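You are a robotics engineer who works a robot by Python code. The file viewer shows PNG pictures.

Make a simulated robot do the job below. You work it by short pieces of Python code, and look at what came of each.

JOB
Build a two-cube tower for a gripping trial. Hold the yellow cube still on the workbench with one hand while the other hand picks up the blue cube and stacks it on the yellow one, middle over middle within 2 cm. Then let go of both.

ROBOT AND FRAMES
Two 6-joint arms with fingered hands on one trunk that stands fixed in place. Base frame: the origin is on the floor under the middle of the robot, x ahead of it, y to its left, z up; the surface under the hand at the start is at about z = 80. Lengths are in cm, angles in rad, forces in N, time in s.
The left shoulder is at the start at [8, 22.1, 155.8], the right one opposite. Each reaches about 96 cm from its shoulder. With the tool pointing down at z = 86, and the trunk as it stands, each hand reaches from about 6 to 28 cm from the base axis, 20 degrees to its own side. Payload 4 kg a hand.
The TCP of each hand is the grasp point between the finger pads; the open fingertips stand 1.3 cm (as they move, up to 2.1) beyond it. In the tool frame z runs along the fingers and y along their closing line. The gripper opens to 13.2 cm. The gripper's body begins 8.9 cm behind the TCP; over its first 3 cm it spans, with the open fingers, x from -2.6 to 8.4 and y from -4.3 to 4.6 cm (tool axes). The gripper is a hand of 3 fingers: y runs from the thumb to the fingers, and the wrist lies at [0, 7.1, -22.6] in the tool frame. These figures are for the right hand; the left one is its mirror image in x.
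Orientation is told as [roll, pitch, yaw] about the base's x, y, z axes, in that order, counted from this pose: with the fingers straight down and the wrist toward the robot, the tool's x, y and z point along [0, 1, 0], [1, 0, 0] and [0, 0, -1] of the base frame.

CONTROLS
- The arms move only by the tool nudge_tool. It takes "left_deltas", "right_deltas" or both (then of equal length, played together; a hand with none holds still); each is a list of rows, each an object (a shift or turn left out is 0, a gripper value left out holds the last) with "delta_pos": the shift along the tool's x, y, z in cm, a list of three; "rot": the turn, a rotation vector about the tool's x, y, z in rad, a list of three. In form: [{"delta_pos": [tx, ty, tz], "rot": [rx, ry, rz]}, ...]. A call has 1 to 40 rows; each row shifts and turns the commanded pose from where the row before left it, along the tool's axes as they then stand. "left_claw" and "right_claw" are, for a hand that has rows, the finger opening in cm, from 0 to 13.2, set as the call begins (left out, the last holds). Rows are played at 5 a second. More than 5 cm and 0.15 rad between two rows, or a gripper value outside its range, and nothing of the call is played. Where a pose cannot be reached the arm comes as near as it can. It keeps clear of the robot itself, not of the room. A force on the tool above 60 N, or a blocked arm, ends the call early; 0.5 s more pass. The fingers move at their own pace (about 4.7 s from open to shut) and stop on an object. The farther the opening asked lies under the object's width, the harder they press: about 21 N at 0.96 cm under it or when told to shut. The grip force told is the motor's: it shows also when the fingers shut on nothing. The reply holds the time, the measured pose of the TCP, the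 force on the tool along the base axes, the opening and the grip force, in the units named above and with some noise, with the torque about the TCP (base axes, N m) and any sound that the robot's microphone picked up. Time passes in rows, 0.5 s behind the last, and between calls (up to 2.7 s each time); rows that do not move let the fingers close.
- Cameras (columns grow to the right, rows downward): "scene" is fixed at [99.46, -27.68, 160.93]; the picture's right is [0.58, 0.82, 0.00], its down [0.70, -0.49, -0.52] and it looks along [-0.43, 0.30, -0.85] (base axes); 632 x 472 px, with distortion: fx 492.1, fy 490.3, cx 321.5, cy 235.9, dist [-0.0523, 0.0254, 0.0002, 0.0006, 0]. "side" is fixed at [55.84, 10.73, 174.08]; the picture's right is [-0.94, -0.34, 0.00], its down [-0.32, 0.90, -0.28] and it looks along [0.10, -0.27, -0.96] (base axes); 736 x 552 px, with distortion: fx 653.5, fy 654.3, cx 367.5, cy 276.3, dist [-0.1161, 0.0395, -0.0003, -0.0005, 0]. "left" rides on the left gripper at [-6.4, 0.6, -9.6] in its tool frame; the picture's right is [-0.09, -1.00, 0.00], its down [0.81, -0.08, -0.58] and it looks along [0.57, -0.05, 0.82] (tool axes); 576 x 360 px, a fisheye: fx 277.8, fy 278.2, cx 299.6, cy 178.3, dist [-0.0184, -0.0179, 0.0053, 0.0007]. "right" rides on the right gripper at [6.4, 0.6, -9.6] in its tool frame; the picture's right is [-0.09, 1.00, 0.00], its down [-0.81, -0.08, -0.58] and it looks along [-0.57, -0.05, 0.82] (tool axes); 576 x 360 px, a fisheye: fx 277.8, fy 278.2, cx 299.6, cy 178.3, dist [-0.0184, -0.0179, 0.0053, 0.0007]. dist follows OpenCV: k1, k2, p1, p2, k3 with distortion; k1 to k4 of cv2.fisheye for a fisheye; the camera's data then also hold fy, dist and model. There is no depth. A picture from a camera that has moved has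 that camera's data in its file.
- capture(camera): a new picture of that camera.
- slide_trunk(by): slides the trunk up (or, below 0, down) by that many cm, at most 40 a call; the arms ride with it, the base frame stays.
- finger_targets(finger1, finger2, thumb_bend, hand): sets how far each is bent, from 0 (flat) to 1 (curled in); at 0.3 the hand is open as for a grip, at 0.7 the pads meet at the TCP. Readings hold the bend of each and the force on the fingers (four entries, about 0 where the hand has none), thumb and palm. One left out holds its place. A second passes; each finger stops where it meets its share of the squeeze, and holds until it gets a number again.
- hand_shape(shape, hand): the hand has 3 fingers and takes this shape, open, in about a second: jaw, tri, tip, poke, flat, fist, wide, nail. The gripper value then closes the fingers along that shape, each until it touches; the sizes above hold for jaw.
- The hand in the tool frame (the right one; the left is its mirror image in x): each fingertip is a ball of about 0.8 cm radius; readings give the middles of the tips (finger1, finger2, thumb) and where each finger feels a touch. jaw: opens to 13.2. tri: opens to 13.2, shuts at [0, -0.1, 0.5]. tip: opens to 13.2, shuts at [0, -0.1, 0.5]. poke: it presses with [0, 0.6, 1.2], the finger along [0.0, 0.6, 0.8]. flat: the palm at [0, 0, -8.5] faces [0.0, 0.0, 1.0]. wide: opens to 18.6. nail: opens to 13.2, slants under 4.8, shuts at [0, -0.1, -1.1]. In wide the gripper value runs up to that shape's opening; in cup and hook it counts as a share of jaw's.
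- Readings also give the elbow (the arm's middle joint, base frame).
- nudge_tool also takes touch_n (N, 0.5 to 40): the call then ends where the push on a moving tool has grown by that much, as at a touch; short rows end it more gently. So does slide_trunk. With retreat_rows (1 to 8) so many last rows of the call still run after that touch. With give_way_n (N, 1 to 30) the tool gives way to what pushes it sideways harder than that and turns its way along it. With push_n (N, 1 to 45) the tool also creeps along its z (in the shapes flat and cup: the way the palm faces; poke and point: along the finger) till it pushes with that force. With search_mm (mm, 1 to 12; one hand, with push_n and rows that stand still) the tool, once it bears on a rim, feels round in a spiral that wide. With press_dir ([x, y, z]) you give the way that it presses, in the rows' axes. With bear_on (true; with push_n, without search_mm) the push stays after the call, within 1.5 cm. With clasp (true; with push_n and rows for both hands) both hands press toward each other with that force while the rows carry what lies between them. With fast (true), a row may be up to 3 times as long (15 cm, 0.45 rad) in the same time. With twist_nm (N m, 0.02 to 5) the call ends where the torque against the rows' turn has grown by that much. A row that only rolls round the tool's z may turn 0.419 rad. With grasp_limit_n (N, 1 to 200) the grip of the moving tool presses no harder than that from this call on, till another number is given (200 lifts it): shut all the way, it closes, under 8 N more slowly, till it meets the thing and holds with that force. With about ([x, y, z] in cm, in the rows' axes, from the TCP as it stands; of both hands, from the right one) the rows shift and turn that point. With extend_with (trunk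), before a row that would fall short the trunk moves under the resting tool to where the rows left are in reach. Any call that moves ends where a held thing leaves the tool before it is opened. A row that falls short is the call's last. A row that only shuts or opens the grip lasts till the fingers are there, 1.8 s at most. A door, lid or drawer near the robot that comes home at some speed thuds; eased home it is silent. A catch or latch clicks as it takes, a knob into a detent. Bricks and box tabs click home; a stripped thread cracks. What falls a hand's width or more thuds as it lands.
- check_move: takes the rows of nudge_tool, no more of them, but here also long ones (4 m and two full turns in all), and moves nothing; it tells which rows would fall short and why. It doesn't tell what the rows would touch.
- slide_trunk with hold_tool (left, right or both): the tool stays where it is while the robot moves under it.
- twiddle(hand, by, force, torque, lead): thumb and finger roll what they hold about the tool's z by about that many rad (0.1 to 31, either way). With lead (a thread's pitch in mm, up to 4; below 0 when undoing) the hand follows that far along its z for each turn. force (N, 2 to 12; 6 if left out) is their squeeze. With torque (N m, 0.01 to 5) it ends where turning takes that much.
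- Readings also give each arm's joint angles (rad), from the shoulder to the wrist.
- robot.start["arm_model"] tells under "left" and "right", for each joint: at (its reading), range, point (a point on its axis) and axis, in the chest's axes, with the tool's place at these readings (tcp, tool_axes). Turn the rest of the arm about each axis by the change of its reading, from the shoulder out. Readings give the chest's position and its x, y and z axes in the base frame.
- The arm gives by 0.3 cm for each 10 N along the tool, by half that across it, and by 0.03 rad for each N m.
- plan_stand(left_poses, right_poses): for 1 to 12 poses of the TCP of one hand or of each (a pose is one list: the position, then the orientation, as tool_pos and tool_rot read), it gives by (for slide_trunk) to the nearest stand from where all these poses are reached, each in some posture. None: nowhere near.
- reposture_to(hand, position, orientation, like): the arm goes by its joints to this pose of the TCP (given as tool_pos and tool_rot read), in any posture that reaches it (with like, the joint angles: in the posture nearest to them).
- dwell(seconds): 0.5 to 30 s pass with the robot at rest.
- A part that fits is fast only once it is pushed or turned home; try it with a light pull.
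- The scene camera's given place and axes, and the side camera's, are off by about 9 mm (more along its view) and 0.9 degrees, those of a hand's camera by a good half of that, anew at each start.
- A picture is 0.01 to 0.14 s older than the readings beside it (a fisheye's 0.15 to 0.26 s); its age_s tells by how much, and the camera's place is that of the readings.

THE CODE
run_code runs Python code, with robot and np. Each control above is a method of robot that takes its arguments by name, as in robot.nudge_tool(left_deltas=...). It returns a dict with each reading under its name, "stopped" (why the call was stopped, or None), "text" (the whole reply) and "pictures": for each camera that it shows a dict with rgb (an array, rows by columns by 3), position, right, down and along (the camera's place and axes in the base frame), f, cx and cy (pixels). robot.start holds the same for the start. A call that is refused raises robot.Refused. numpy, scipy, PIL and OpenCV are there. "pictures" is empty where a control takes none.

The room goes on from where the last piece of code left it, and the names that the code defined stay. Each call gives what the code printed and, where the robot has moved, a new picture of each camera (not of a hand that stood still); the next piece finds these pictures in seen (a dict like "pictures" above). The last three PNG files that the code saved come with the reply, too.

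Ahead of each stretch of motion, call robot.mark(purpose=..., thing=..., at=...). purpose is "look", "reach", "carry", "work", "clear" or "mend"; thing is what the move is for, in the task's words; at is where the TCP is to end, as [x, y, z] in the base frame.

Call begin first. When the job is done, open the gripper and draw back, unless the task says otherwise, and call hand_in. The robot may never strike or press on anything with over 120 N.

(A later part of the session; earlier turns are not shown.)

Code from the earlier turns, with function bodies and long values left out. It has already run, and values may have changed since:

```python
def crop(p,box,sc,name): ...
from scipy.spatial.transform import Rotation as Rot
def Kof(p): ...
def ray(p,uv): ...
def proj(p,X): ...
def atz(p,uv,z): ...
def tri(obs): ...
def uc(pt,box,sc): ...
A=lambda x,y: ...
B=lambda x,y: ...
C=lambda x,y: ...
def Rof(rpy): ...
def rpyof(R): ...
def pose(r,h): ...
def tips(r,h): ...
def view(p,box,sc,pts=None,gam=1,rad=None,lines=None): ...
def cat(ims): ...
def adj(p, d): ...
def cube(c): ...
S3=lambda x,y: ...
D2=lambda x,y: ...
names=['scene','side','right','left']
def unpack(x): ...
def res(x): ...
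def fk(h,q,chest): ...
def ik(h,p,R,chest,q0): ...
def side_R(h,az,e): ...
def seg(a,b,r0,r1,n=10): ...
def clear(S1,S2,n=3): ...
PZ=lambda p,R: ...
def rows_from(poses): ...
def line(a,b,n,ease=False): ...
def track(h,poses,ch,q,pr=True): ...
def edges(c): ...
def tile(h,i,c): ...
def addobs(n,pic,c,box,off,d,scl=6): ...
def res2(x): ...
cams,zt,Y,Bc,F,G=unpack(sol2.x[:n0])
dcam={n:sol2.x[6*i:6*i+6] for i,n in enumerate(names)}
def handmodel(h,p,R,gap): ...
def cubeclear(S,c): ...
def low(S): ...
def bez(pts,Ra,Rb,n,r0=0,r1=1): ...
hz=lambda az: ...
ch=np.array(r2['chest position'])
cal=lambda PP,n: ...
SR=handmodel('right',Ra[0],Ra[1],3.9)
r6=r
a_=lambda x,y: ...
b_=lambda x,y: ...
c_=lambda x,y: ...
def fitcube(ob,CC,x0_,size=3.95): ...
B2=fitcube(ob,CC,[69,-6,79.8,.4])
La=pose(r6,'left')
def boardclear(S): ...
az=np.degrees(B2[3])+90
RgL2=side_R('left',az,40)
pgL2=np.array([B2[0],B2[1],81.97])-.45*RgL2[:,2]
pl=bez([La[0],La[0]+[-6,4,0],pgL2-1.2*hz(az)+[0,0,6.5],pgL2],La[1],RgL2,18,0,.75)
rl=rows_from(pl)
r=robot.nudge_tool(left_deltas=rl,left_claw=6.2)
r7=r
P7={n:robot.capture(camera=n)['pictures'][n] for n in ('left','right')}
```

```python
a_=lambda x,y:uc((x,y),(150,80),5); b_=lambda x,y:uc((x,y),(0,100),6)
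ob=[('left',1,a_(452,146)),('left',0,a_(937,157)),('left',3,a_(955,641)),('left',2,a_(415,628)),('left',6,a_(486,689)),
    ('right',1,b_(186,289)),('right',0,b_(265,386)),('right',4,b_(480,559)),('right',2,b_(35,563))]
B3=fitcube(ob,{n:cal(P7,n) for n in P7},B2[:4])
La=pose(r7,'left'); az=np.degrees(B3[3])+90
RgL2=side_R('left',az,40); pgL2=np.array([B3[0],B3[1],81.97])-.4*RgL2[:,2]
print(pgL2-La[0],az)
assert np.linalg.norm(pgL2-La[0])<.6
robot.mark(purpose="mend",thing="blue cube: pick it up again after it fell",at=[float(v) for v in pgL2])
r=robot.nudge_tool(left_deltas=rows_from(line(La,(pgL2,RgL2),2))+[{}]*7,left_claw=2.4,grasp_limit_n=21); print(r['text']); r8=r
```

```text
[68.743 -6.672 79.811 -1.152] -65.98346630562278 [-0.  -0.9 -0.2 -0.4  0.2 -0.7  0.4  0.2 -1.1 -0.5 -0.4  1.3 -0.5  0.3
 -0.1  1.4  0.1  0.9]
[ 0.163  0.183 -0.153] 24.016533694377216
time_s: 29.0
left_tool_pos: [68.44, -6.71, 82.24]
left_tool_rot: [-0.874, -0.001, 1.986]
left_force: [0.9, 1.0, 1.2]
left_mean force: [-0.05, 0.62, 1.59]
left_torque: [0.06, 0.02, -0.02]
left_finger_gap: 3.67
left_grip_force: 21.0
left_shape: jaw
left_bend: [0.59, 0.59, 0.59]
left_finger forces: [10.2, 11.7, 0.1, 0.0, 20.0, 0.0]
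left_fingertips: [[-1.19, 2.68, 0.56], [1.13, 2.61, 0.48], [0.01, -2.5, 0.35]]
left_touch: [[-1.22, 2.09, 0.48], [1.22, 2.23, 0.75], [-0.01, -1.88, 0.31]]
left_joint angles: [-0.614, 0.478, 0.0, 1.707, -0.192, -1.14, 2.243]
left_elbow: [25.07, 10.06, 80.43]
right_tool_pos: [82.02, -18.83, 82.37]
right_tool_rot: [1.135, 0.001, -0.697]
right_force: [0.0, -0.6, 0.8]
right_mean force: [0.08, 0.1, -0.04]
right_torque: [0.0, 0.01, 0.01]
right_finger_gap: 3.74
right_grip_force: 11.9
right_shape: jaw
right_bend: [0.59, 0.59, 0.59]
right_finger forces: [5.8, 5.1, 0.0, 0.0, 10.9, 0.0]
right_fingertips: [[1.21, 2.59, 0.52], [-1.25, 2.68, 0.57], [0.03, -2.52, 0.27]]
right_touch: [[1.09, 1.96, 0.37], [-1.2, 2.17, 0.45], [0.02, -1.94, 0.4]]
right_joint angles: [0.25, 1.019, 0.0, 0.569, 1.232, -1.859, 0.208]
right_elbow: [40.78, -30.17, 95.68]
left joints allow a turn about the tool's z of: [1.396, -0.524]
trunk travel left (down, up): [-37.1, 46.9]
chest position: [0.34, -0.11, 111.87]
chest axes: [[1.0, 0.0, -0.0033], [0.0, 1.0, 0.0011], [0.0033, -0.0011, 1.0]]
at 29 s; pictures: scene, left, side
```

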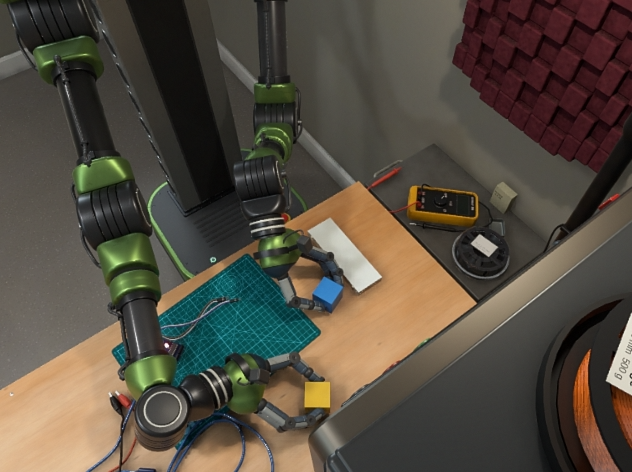

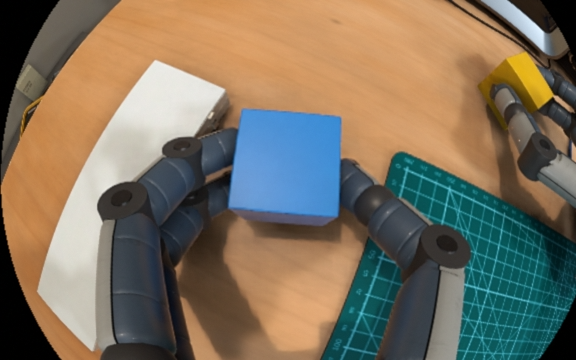

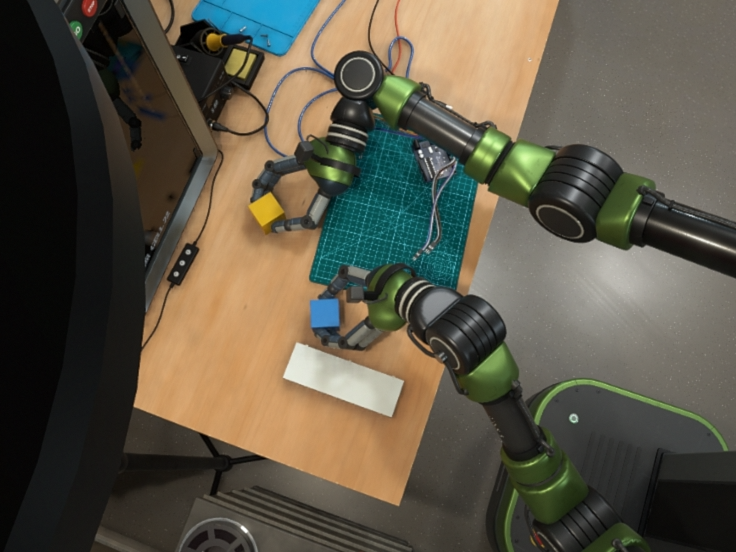

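```python
P8=dict(seen)
La=pose(r8,'left')
robot.mark(purpose="carry",thing="blue cube onto the yellow cube",at=[82.3,-18.1,86.2])
r=robot.nudge_tool(left_deltas=rows_from(line(La,(La[0]+[0,0,2.],La[1]),4,True))+[{}]*2); print(r['text']); r9=r
p9=robot.capture(camera='left')['pictures']['left']
cat([view(P8['left'],(210,90,370,250),4),view(p9,(210,90,370,250),4)]).save('a.png')
```

```text
time_s: 30.3
left_tool_pos: [68.6, -6.77, 84.25]
left_tool_rot: [-0.874, 0.001, 1.986]
left_force: [0.3, 0.7, -0.4]
left_mean force: [0.2, -0.29, -0.37]
left_torque: [0.01, -0.02, -0.05]
left_finger_gap: 3.7
left_grip_force: 15.1
left_shape: jaw
left_bend: [0.59, 0.59, 0.59]
left_finger forces: [7.2, 7.1, 0.1, 0.0, 14.3, 0.0]
left_fingertips: [[-1.14, 2.57, 0.47], [1.13, 2.61, 0.48], [0.0, -2.6, 0.34]]
left_touch: [[-1.22, 2.06, 0.5], [1.09, 2.11, 0.49], [0.0, -1.85, 0.28]]
left_joint angles: [-0.613, 0.504, 0.0, 1.728, -0.185, -1.183, 2.232]
left_elbow: [25.5, 9.68, 80.85]
right_tool_pos: [82.03, -18.84, 82.37]
right_tool_rot: [1.135, 0.001, -0.697]
right_force: [-1.1, 0.8, -0.3]
right_mean force: [0.13, -0.26, 0.11]
right_torque: [-0.04, 0.02, 0.0]
right_finger_gap: 3.74
right_grip_force: 12.1
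right_shape: jaw
right_bend: [0.59, 0.59, 0.59]
right_finger forces: [5.7, 5.1, 0.1, 0.1, 11.0, 0.0]
right_fingertips: [[1.21, 2.59, 0.52], [-1.25, 2.68, 0.57], [0.03, -2.52, 0.27]]
right_touch: [[1.17, 2.04, 0.41], [-1.27, 2.19, 0.46], [-0.05, -1.89, 0.39]]
right_joint angles: [0.25, 1.019, 0.0, 0.571, 1.232, -1.859, 0.208]
right_elbow: [40.78, -30.17, 95.68]
left joints allow a turn about the tool's z of: [1.396, -0.524]
trunk travel left (down, up): [-37.1, 46.9]
chest position: [0.37, -0.13, 111.87]
chest axes: [[1.0, 0.0, -0.0035], [0.0, 1.0, 0.0012], [0.0035, -0.0012, 1.0]]
at 30 s; pictures: scene, left, side, a.png
```

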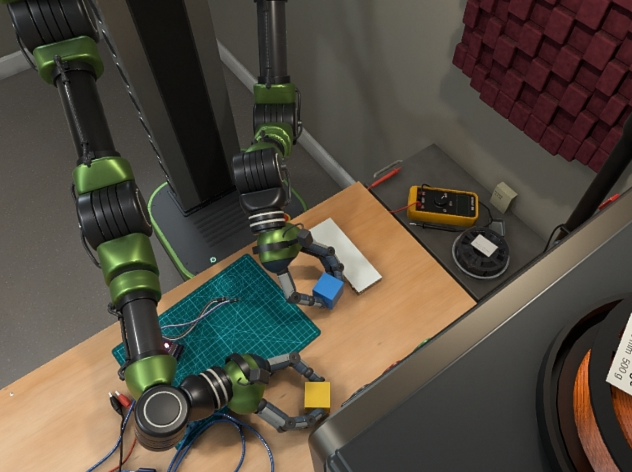

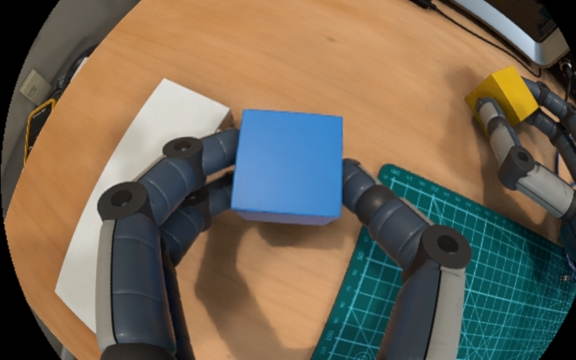

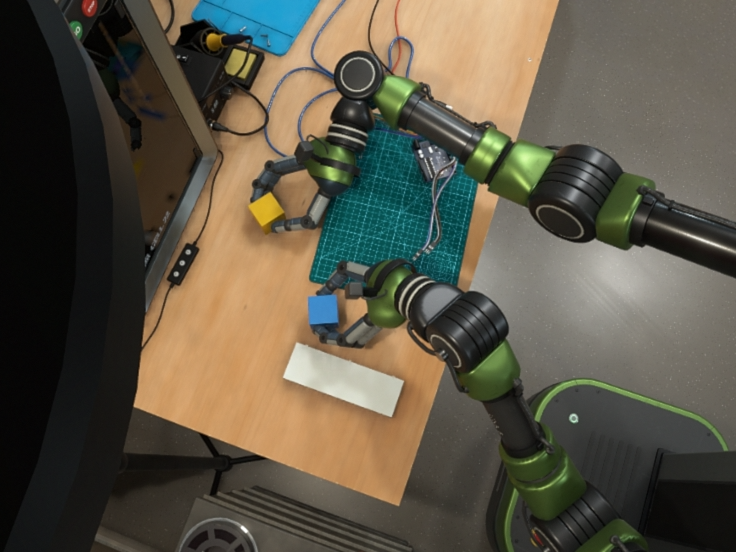

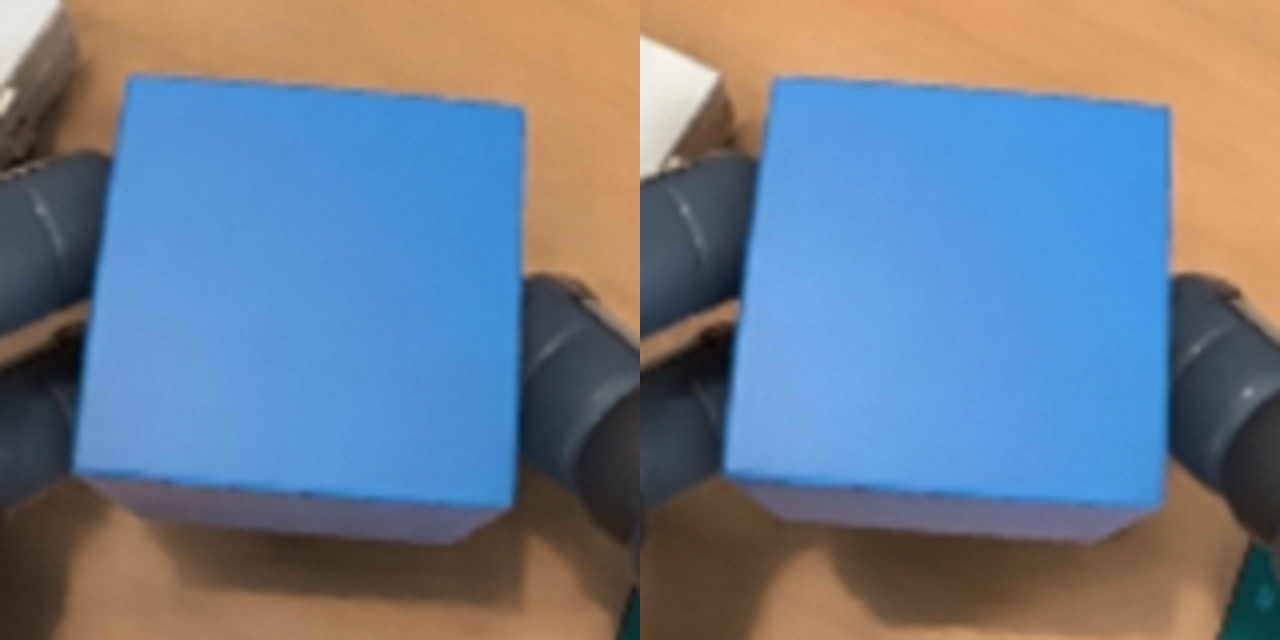

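```python
a_=lambda x,y:uc((x-640,y),(210,90),4)
La=pose(r9,'left')
B4=fitcube([('left',1,a_(774,75)),('left',0,a_(1172,106)),('left',3,a_(1163,509)),('left',2,a_(721,475)),('left',7,a_(1097,545))],{'left':adj(p9,dcam['left'])},[68.8,-6.7,81.8,-1.15])
offB=La[1].T@(np.array([B4[0],B4[1],B4[2]+1.975])-La[0]); print(offB)
Y2=[82.58,-18.34,zt,Y[3],Y[4]]
RpL=Rot.from_euler('z',Y2[3]-(B4[3]+np.pi/2)).as_matrix()@La[1]
cT=np.array([Y2[0],Y2[1],zt+Y[4]+1.975]); ppL=cT-RpL@offB; ph=ppL+[0,0,1.2]
pl=bez([La[0],La[0]+[2,0,5],ph-5*hz(-55)+[0,0,2.5],ph],La[1],RpL,24,0,.9)
ok=True
for p,R in pl[::2]+[(ppL,RpL)]:
    c=p+R@offB; an=np.arctan2(R[1,2],R[0,2]); a=clear(SR,handmodel('left',p,R,3.9),1); b=cubeclear(SR,[c[0],c[1],c[2]-1.97,an,3.95])
    print(p.round(1),a,b)
    if p is not ppL: ok&=a[0][0]>1.2 and b>.7
rl=rows_from(pl); t=robot.check_move(left_deltas=rl)['text']; print(t,ok)
if ok and t.startswith('every'):
    robot.mark(purpose="carry",thing="blue cube onto the yellow cube",at=[float(v) for v in ppL])
    r=robot.nudge_tool(left_deltas=rl); print(r['text']); r10=r
    P10={n:robot.capture(camera=n)['pictures'][n] for n in names}
    p,R=pose(r,'left'); cc=p+R@offB; print(cc,cT)
    view(cal(P10,'right'),(140,0,460,260),4,None,1,None,edges(Y2)+edges([cc[0],cc[1],cc[2]-1.97,Y2[3],3.95])).save('a.png')
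```

```text
[68.602 -6.602 81.99  -1.157] -66.27019429400706 [-0.1 -0.3  0.   0.4  0.6 -0.1 -0.   0.2 -0.8 -0.4]
[0.174 0.154 0.237]
[68.6 -6.8 84.2] [(np.float64(6.9), 'th', 'th')] 10.35
[68.7 -6.8 84.5] [(np.float64(7.0), 'th', 'th')] 10.27
[69.2 -6.9 85.3] [(np.float64(7.1), 'th', 'th')] 9.96
[70.  -7.3 86.3] [(np.float64(6.9), 'th', 'th')] 9.13
[71.3 -8.1 87.3] [(np.float64(6.3), 'th', 'th')] 7.8
[73.1 -9.4 88. ] [(np.float64(5.3), 'th', 'th')] 6.09
[ 75.2 -11.1  88.5] [(np.float64(4.1), 'th', 'th')] 4.33
[ 77.3 -12.9  88.7] [(np.float64(3.2), 'th', 'th')] 3.09
[ 79.2 -14.7  88.5] [(np.float64(3.1), 'th', 'th')] 2.34
[ 80.7 -16.3  88.2] [(np.float64(3.0), 'th', 'th')] 1.81
[ 81.7 -17.5  87.7] [(np.float64(2.6), 'cam', 'th')] 1.76
[ 82.3 -18.2  87.4] [(np.float64(2.0), 'cam', 'th')] 1.18
[ 82.4 -18.4  87.2] [(np.float64(1.9), 'cam', 'th')] 0.88
[ 82.4 -18.4  86. ] [(np.float64(1.3), 'palm', 'th')] 0.01
every row is in reach
left fingertips at the last pose, as now bent (base frame): [[84.9, -16.9, 87.7], [83.7, -16.0, 85.9], [81.2, -20.6, 87.0]] True
time_s: 35.9
left_tool_pos: [82.44, -18.48, 87.09]
left_tool_rot: [-0.872, 0.003, 0.953]
left_force: [-0.1, -0.1, 0.1]
left_torque: [0.0, -0.01, 0.01]
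left_finger_gap: 3.7
left_grip_force: 15.3
left_shape: jaw
left_bend: [0.59, 0.59, 0.59]
left_finger forces: [6.8, 6.8, 0.1, 0.1, 13.6, 0.0]
left_fingertips: [[-1.14, 2.57, 0.47], [1.13, 2.61, 0.48], [0.0, -2.6, 0.34]]
left_touch: [[-1.24, 1.97, 0.54], [1.1, 2.06, 0.49], [-0.01, -2.0, 0.38]]
left_joint angles: [-0.367, 1.061, 0.0, 0.771, 0.925, -1.299, 0.974]
left_elbow: [40.17, 9.69, 96.76]
right_tool_pos: [82.05, -18.85, 82.36]
right_tool_rot: [1.135, 0.001, -0.697]
right_force: [-0.8, 0.0, -0.5]
right_torque: [0.01, 0.0, 0.01]
right_finger_gap: 3.74
right_grip_force: 11.9
right_shape: jaw
right_bend: [0.59, 0.59, 0.59]
right_finger forces: [5.8, 5.0, 0.0, 0.0, 10.8, 0.0]
right_fingertips: [[1.21, 2.59, 0.52], [-1.25, 2.68, 0.57], [0.03, -2.52, 0.27]]
right_touch: [[1.12, 1.99, 0.45], [-1.17, 2.15, 0.43], [-0.08, -1.87, 0.41]]
right_joint angles: [0.25, 1.016, 0.0, 0.578, 1.232, -1.859, 0.211]
right_elbow: [40.85, -30.51, 95.43]
left joints allow a turn about the tool's z of: [4.363, -1.571]
trunk travel left (down, up): [-37.1, 46.9]
chest position: [0.45, -0.08, 111.82]
chest axes: [[1.0, 0.0, -0.0042], [0.0, 1.0, 0.0012], [0.0042, -0.0012, 1.0]]
[ 82.585 -18.396  86.804] [ 82.58  -18.34   85.723]
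at 36 s; pictures: scene, left, side, a.png
```

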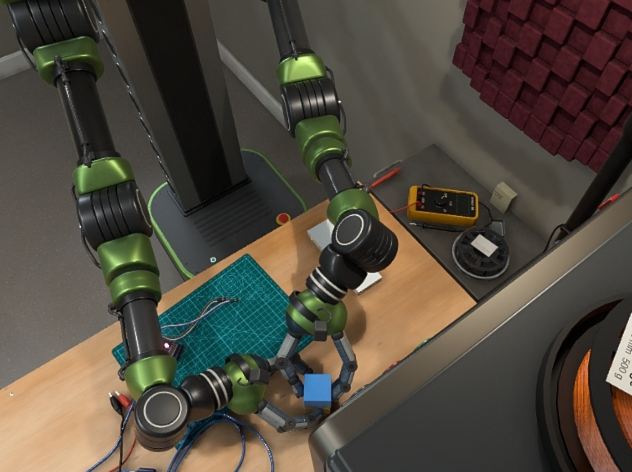

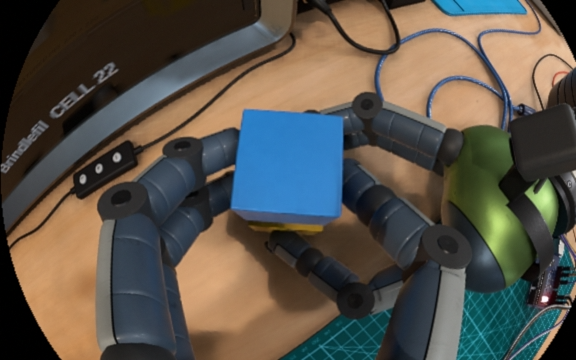

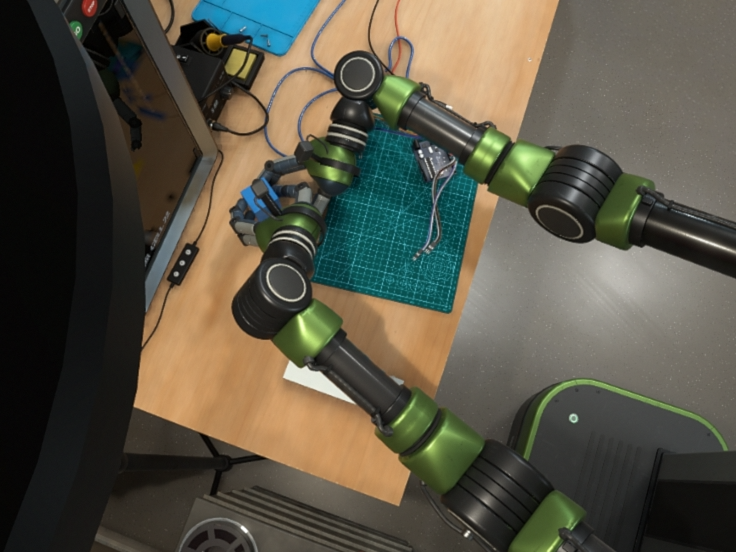

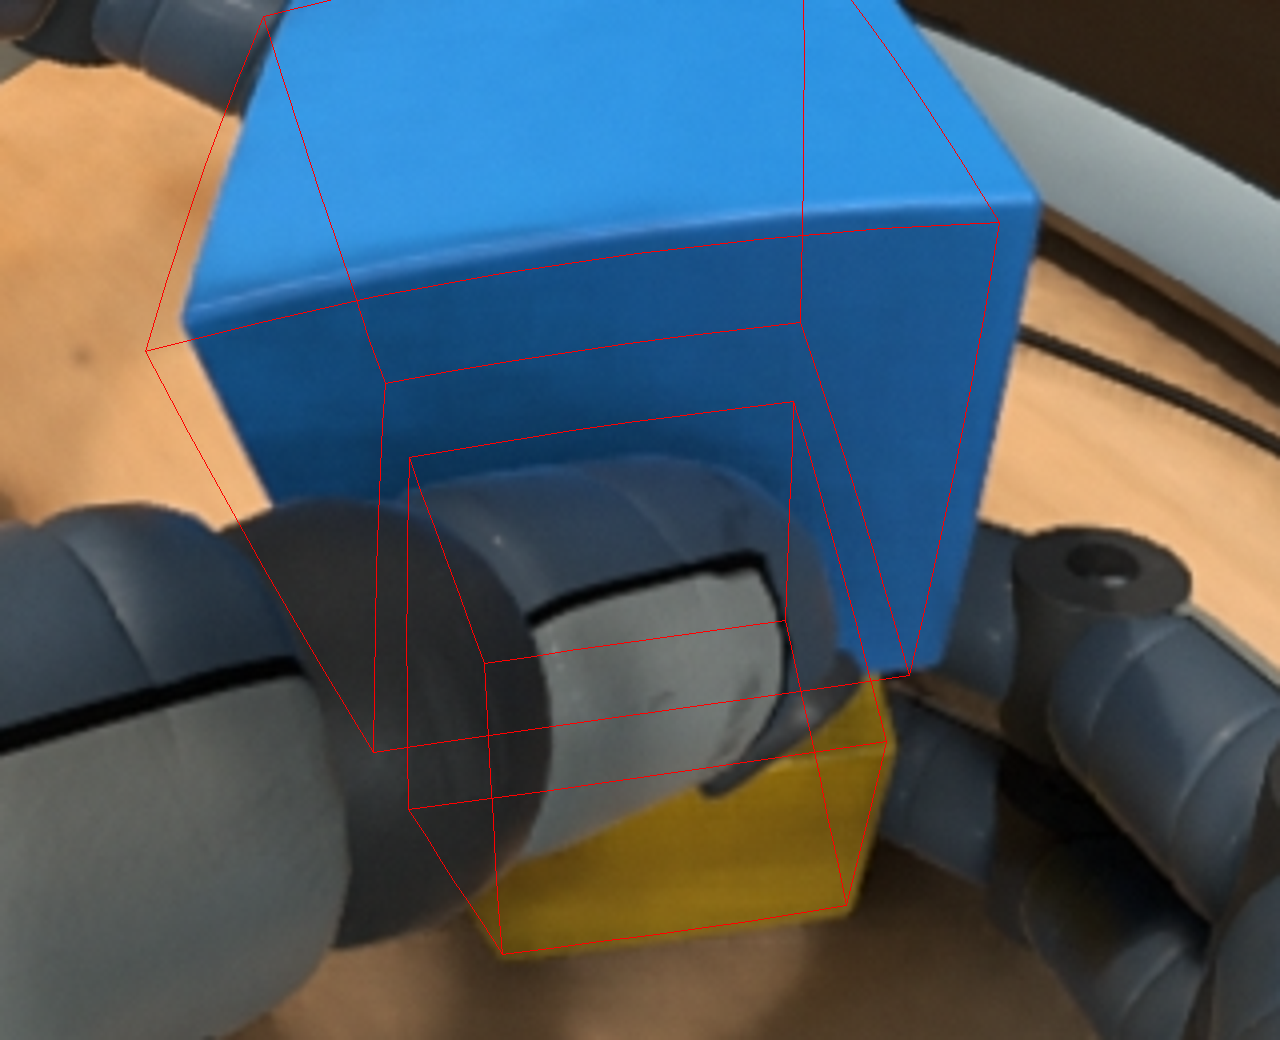

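```python
a_=lambda x,y:uc((x,y),(140,0),4); CC={'right':cal(P10,'right')}
Bh=fitcube([('right',2,a_(180,322)),('right',3,a_(1044,200)),('right',7,a_(941,665))],CC,[82.6,-18.4,84.8,-.62])
Yh=fitcube([('right',3,a_(897,746)),('right',7,a_(851,915)),('right',6,a_(502,962))],CC,Y2[:4])
La=pose(r10,'left')
d=np.array([Y2[0]-Bh[0],Y2[1]-Bh[1],0])-.03*hz(-35.7); print(d)
assert np.linalg.norm(d)<.5
ps=[La]+[(La[0]+d*k+[0,0,-z],La[1]) for k,z in((.6,.25),(1,.5),(1,.72),(1,.9),(1,1.05),(1,1.18),(1,1.3),(1,1.42),(1,1.54))]
robot.mark(purpose="carry",thing="blue cube onto the yellow cube",at=[float(v) for v in La[0]+d+[0,0,-1.05]])
r=robot.nudge_tool(left_deltas=rows_from(ps),touch_n=2.5); print(r['text']); r11=r
P11={n:robot.capture(camera=n)['pictures'][n] for n in names}
cat([view(cal(P11,'right'),(140,0,460,260),3,None,1,None,edges([Y2[0],Y2[1],zt+3.94,Y2[3],3.95])),view(P11['left'],(210,90,370,270),4)]).save('a.png')
```

```text
[ 82.767 -18.515  84.943  -0.623] -35.67607382127075 [-0.2 -0.1  0.3  0.4 -0.3 -0.6]
[ 82.512 -18.474  79.987  -0.625] -35.78445535696124 [-0.1  0.3  0.4 -0.4 -0.2  0. ]
[-0.212  0.192  0.   ]
time_s: 38.1
left_tool_pos: [82.12, -18.18, 86.11]
left_tool_rot: [-0.872, 0.003, 0.953]
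left_force: [0.6, 0.8, 0.8]
left_torque: [0.01, -0.01, -0.03]
left_finger_gap: 3.7
left_grip_force: 18.4
left_shape: jaw
left_bend: [0.6, 0.6, 0.59]
left_finger forces: [7.7, 9.2, 0.0, 0.0, 16.9, 0.1]
left_fingertips: [[-1.19, 2.56, 0.42], [1.11, 2.48, 0.49], [0.02, -2.61, 0.38]]
left_touch: [[-1.22, 2.01, 0.41], [1.05, 2.01, 0.47], [-0.02, -2.06, 0.38]]
left_joint angles: [-0.365, 1.038, 0.0, 0.784, 0.929, -1.293, 0.967]
left_elbow: [40.05, 9.86, 96.18]
right_tool_pos: [82.05, -18.84, 82.36]
right_tool_rot: [1.135, 0.0, -0.697]
right_force: [-0.3, -0.5, 0.9]
right_torque: [0.03, -0.02, 0.03]
right_finger_gap: 3.74
right_grip_force: 12.0
right_shape: jaw
right_bend: [0.59, 0.59, 0.59]
right_finger forces: [5.8, 5.1, 0.2, 0.0, 11.0, 0.0]
right_fingertips: [[1.21, 2.59, 0.52], [-1.25, 2.68, 0.57], [0.03, -2.52, 0.27]]
right_touch: [[1.11, 2.02, 0.37], [-1.26, 2.13, 0.44], [0.07, -1.91, 0.37]]
right_joint angles: [0.25, 1.016, 0.0, 0.578, 1.232, -1.859, 0.209]
right_elbow: [40.85, -30.51, 95.43]
left joints allow a turn about the tool's z of: [4.363, -1.571]
trunk travel left (down, up): [-37.1, 46.9]
chest position: [0.44, -0.08, 111.82]
chest axes: [[1.0, 0.0, -0.0041], [0.0, 1.0, 0.0012], [0.0041, -0.0012, 1.0]]
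stopped in row 8 (left hand): the force on the tool changed by as much as was asked; the commanded pose now lies on the row's line, as far along as the tool got
at 38 s; pictures: scene, left, side, a.png
```

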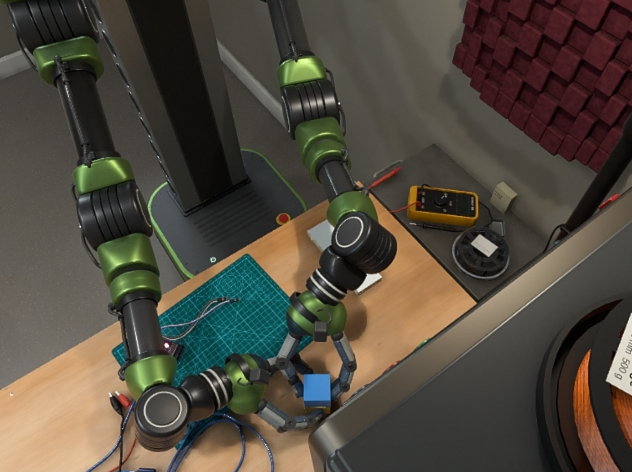

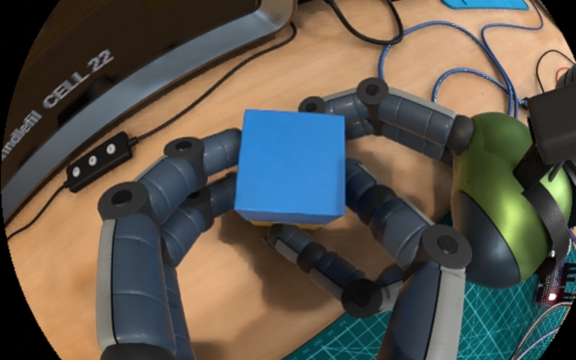

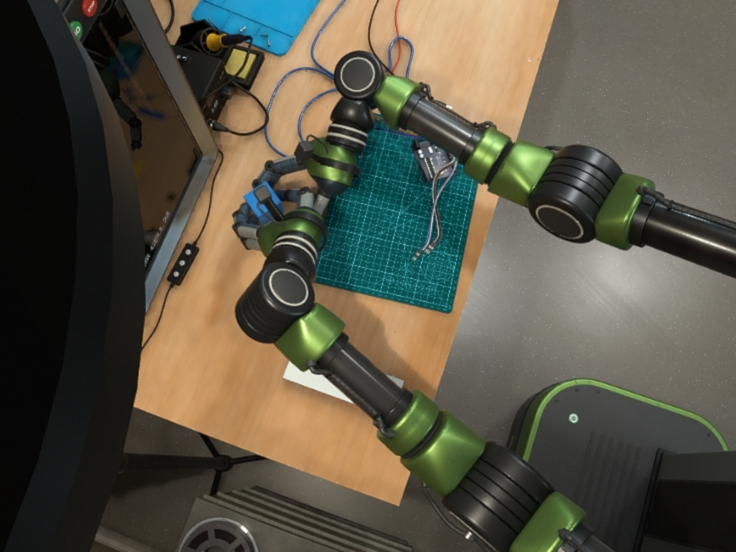

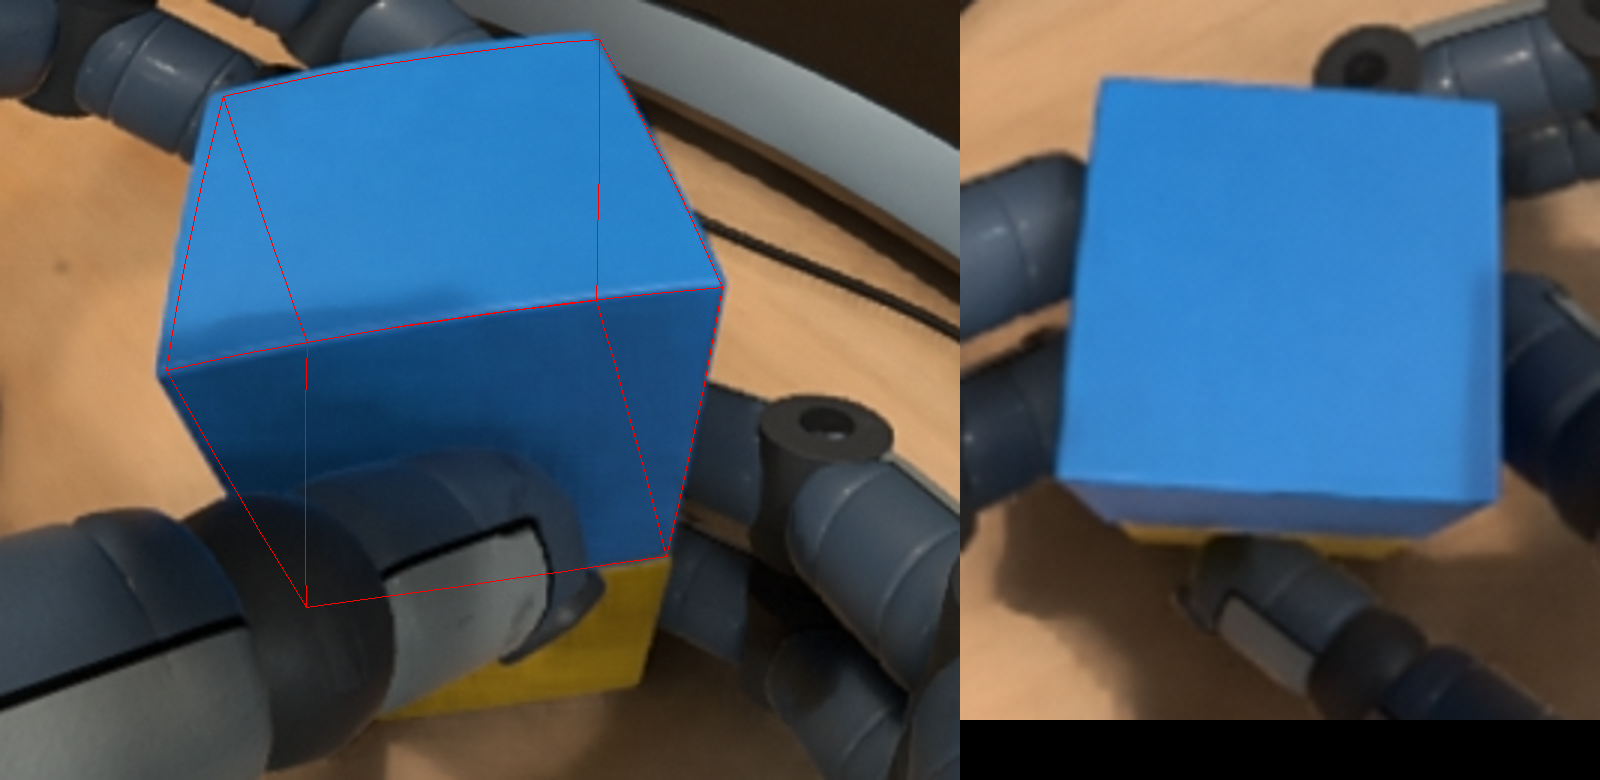

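```python
La=pose(r11,'left'); Ra=pose(r11,'right')
endL=La[0]-14*La[1][:,2]
robot.mark(purpose="clear",thing="blue cube: let go",at=[float(v) for v in La[0]])
r=robot.nudge_tool(left_deltas=[{}],left_claw=6.2); print(r['text']); r12=r
La=pose(r12,'left'); Ra=pose(r12,'right')
endR=np.array([73.,-26.5,90.5])
pl=line(La,(endL,La[1]),12,True); pl+= [pl[-1]]*6
pr_=[Ra]*5+bez([Ra[0],Ra[0]-6.5*Ra[1][:,2],endR],Ra[1],side_R('right',28,27),13)
track('right',pr_[5::2],ch,r12['right_joint angles'])
Bt=[Y2[0],Y2[1],zt+3.94,Y2[3],3.95]
for (p,R),(p_,R_) in zip(pl,pr_):
    S1,S2=handmodel('left',p,R,6.2),handmodel('right',p_,R_,6.4)
    print(clear(S1,S2,1)[0][0],cubeclear(S1,Bt),cubeclear(S2,Y2),cubeclear(S2,Bt),low(S2))
rl,rr=rows_from(pl),rows_from(pr_)
print(robot.check_move(left_deltas=rl,right_deltas=rr)['text'])
```

```text
time_s: 39.3
left_tool_pos: [82.12, -18.18, 86.07]
left_tool_rot: [-0.872, 0.003, 0.953]
left_force: [0.7, 0.1, 0.3]
left_mean force: [0.3, -0.24, 0.61]
left_torque: [0.02, 0.03, 0.01]
left_finger_gap: 6.1
left_grip_force: 0.1
left_shape: jaw
left_bend: [0.52, 0.52, 0.51]
left_finger forces: [0.0, 0.1, 0.1, 0.0, 0.1, 0.1]
left_fingertips: [[-1.17, 3.79, 0.48], [1.19, 3.77, 0.47], [-0.03, -3.96, 0.39]]
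left_joint angles: [-0.365, 1.038, 0.0, 0.785, 0.929, -1.293, 0.967]
left_elbow: [40.05, 9.86, 96.18]
right_tool_pos: [82.14, -18.71, 82.38]
right_tool_rot: [1.135, 0.001, -0.697]
right_force: [0.7, 0.1, 0.1]
right_mean force: [-0.02, 0.16, 0.28]
right_torque: [0.01, 0.02, -0.01]
right_finger_gap: 3.74
right_grip_force: 11.9
right_shape: jaw
right_bend: [0.59, 0.59, 0.59]
right_finger forces: [5.8, 5.0, 0.1, 0.0, 11.0, 0.0]
right_fingertips: [[1.21, 2.59, 0.52], [-1.25, 2.68, 0.57], [0.03, -2.52, 0.27]]
right_touch: [[1.13, 1.97, 0.34], [-1.14, 2.12, 0.39], [-0.04, -1.93, 0.41]]
right_joint angles: [0.25, 1.016, 0.0, 0.578, 1.232, -1.859, 0.211]
right_elbow: [40.85, -30.51, 95.43]
left joints allow a turn about the tool's z of: [4.363, -1.571]
trunk travel left (down, up): [-37.1, 46.9]
chest position: [0.45, -0.08, 111.82]
chest axes: [[1.0, 0.0, -0.0042], [0.0, 1.0, 0.0012], [0.0042, -0.0012, 1.0]]
0 [ 82.1 -18.7  82.4] [ 0.25  1.07  0.    0.47  1.22 -1.84  0.16] 0.0 elb [ 41. -31.  97.] wr [ 74. -39.  92.]
1 [ 81.7 -19.3  82.7] [ 0.25  0.99  0.    0.62  1.24 -1.85  0.25] 0.0 elb [ 40. -31.  94.] wr [ 73. -39.  92.]
2 [ 80.4 -20.7  83.8] [ 0.28  0.88  0.    0.88  1.27 -1.86  0.4 ] 0.0 elb [ 38. -31.  91.] wr [ 71. -40.  93.]
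3 [ 78.5 -22.5  85.3] [ 0.3   0.78  0.    1.12  1.3  -1.85  0.56] 0.0 elb [ 36. -31.  88.] wr [ 68. -41.  95.]
4 [ 76.4 -24.2  87.2] [ 0.33  0.7   0.    1.33  1.31 -1.83  0.71] 0.0 elb [ 33. -31.  86.] wr [ 64. -42.  97.]
5 [ 74.4 -25.6  89.1] [ 0.36  0.65  0.    1.49  1.31 -1.82  0.83] 0.0 elb [ 32. -31.  84.] wr [ 61. -42.  99.]
6 [ 73.2 -26.4  90.3] [ 0.37  0.62  0.    1.58  1.31 -1.82  0.9 ] 0.0 elb [ 31. -31.  83.] wr [ 59. -42. 101.]
1.2 0.96 1.05 1.18 80.24
1.2 0.96 1.05 1.18 80.24
1.4 0.96 1.05 1.18 80.24
1.7 1.01 1.05 1.18 80.24
2.1 1.4 1.05 1.18 80.24
2.6 2.45 1.05 1.18 80.24
3.5 3.94 1.04 1.15 80.33
4.5 5.56 0.98 1.08 80.6
5.4 7.13 1.03 1.0 81.03
6.2 8.54 1.3 1.1 81.61
6.7 9.66 2.02 1.92 82.33
7.0 10.41 3.04 2.78 83.18
7.0 10.69 4.35 3.81 84.11
6.8 10.69 5.78 4.9 85.1
6.7 10.69 7.19 5.98 86.07
6.7 10.69 8.48 7.01 86.96
6.8 10.69 9.52 7.9 87.69
6.8 10.69 10.22 8.51 88.19
6.8 10.69 10.47 8.74 88.37
every row is in reach
left fingertips at the last pose, as now bent (base frame): [[76.6, -9.5, 95.7], [75.4, -8.6, 93.8], [71.4, -15.4, 94.8]]
right fingertips at the last pose, as now bent (base frame): [[75.0, -28.3, 91.3], [74.1, -28.9, 89.2], [71.9, -24.1, 90.3]]
at 39 s; pictures: scene, left, side
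```

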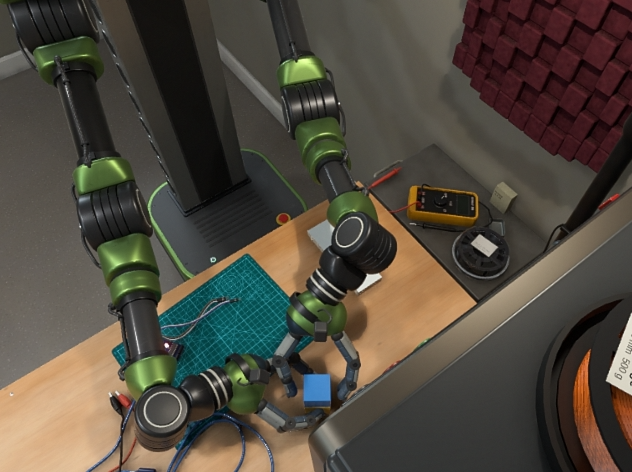

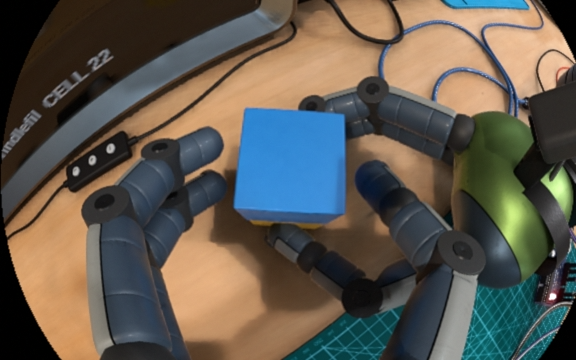

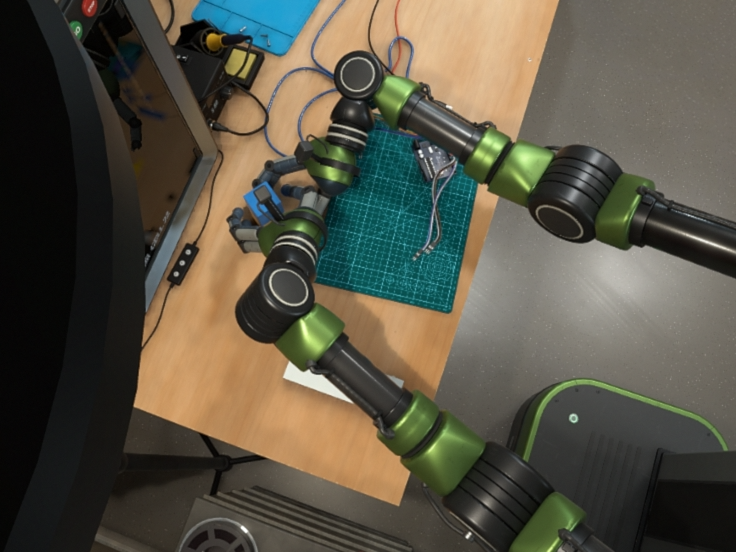

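```python
endL=np.array([71.5,-8.5,96.]); endR=np.array([72.,-27.5,92.])
pl=bez([La[0],La[0]-7*La[1][:,2],endL],La[1],La[1],13); pl+=[pl[-1]]*6
pr_=[Ra]*6+bez([Ra[0],Ra[0]-6.5*Ra[1][:,2],endR],Ra[1],side_R('right',28,27),13)
rl,rr=rows_from(pl),rows_from(pr_)
t=robot.check_move(left_deltas=rl,right_deltas=rr)['text']; print(t)
m=min(clear(handmodel('left',*a,6.2),handmodel('right',*b,8),1)[0][0] for a,b in zip(pl,pr_)); print(m)
assert t.startswith('every') and m>1
robot.mark(purpose="clear",thing="both cubes: let go and draw back",at=[float(v) for v in endR])
r=robot.nudge_tool(left_deltas=rl,right_deltas=rr,right_claw=8); print(r['text']); r13=r
P13={n:robot.capture(camera=n)['pictures'][n] for n in names}
ims=[]
for n,hw,k in(('right',75,4),('left',75,4),('side',37,8)):
    c=cal(P13,n); u=proj(c,[Y2[0],Y2[1],84.3])[0].astype(int)
    ims.append(view(c,(u[0]-hw,u[1]-hw,u[0]+hw,u[1]+hw),k,None,1,None,edges(Y2)+edges(Bt)))
cat(ims).save('a.png')
```

```text
every row is in reach
left fingertips at the last pose, as now bent (base frame): [[74.7, -6.0, 96.6], [73.5, -5.2, 94.7], [69.5, -11.9, 95.7]]
right fingertips at the last pose, as now bent (base frame): [[74.0, -29.4, 92.8], [73.1, -30.0, 90.7], [70.9, -25.1, 91.8]]
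1.2
time_s: 43.4
left_tool_pos: [71.35, -8.64, 96.04]
left_tool_rot: [-0.872, 0.003, 0.953]
left_force: [-1.0, -0.6, -0.1]
left_torque: [0.03, -0.01, -0.01]
left_finger_gap: 6.12
left_grip_force: 0.1
left_shape: jaw
left_bend: [0.51, 0.52, 0.51]
left_finger forces: [0.0, 0.0, 0.0, 0.1, 0.0, 0.1]
left_fingertips: [[-1.21, 3.9, 0.48], [1.19, 3.77, 0.47], [-0.03, -3.96, 0.39]]
left_joint angles: [-0.269, 0.787, 0.0, 1.613, 0.949, -1.709, 1.381]
left_elbow: [36.47, 14.35, 87.77]
right_tool_pos: [71.91, -27.48, 92.03]
right_tool_rot: [1.104, -0.001, -1.077]
right_force: [-1.1, 0.1, 0.2]
right_torque: [0.0, -0.03, 0.02]
right_finger_gap: 7.82
right_grip_force: 0.1
right_shape: jaw
right_bend: [0.46, 0.46, 0.47]
right_finger forces: [0.0, 0.0, 0.0, 0.1, 0.1, 0.0]
right_fingertips: [[1.23, 4.81, 0.43], [-1.2, 4.73, 0.49], [0.07, -4.83, 0.44]]
right_joint angles: [0.403, 0.616, 0.0, 1.653, 1.344, -1.852, 0.96]
right_elbow: [30.54, -31.89, 83.08]
left joints allow a turn about the tool's z of: [0.524, -1.571]
right joints allow a turn about the tool's z of: [1.92, -0.349]
trunk travel left (down, up): [-37.1, 46.9]
chest position: [0.43, -0.04, 111.79]
chest axes: [[1.0, 0.0, -0.0034], [0.0, 1.0, 0.0011], [0.0034, -0.0011, 1.0]]
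at 43 s; pictures: scene, right, left, side, a.png
```

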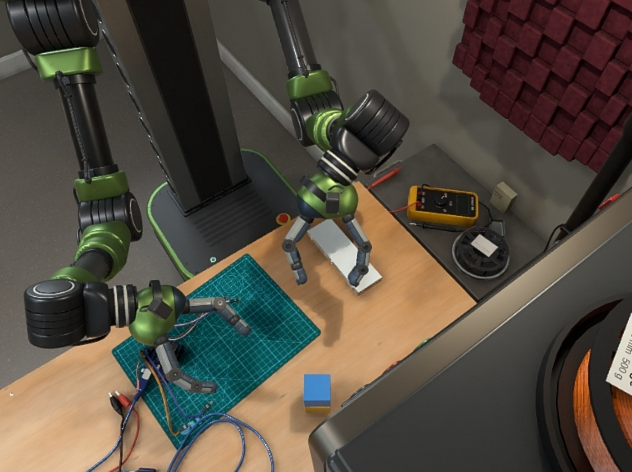

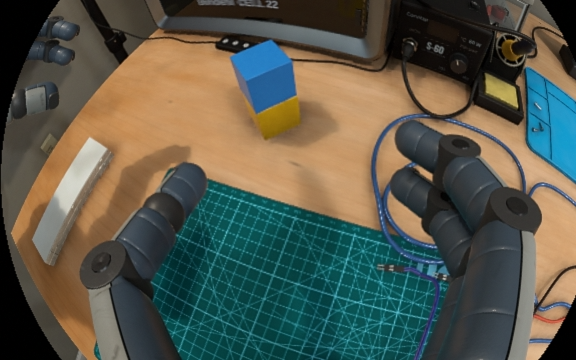

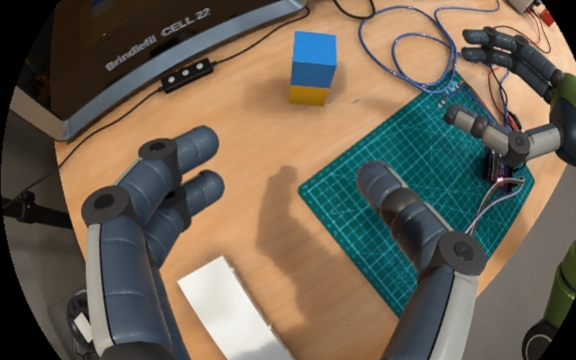

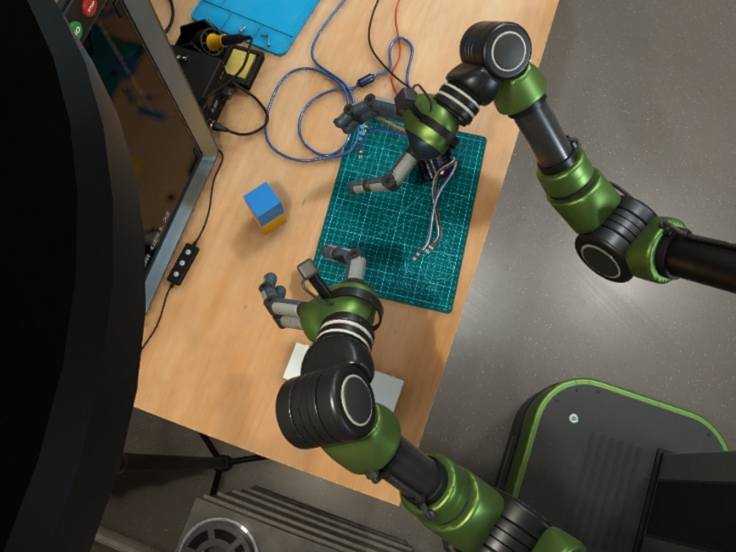

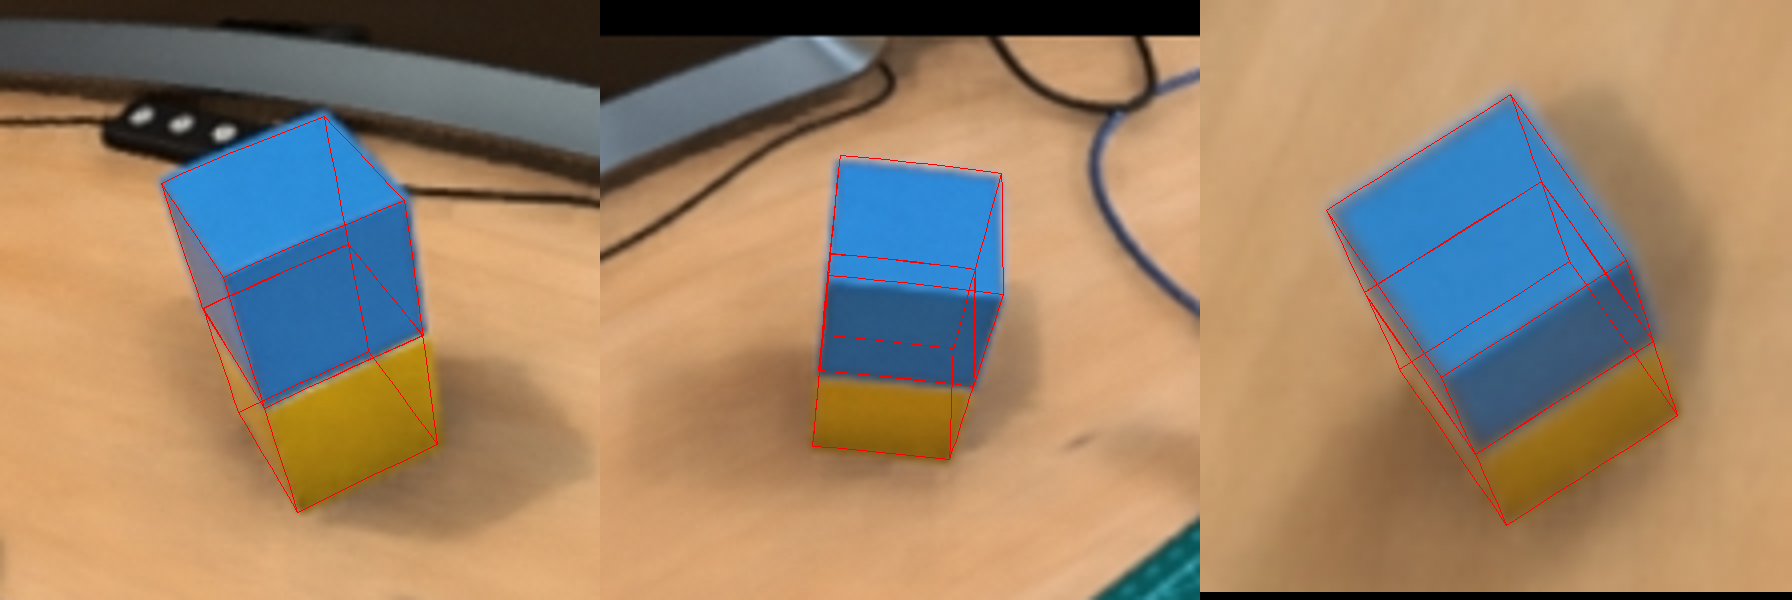

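Request:
hand_in()

```text
Handed in.
```

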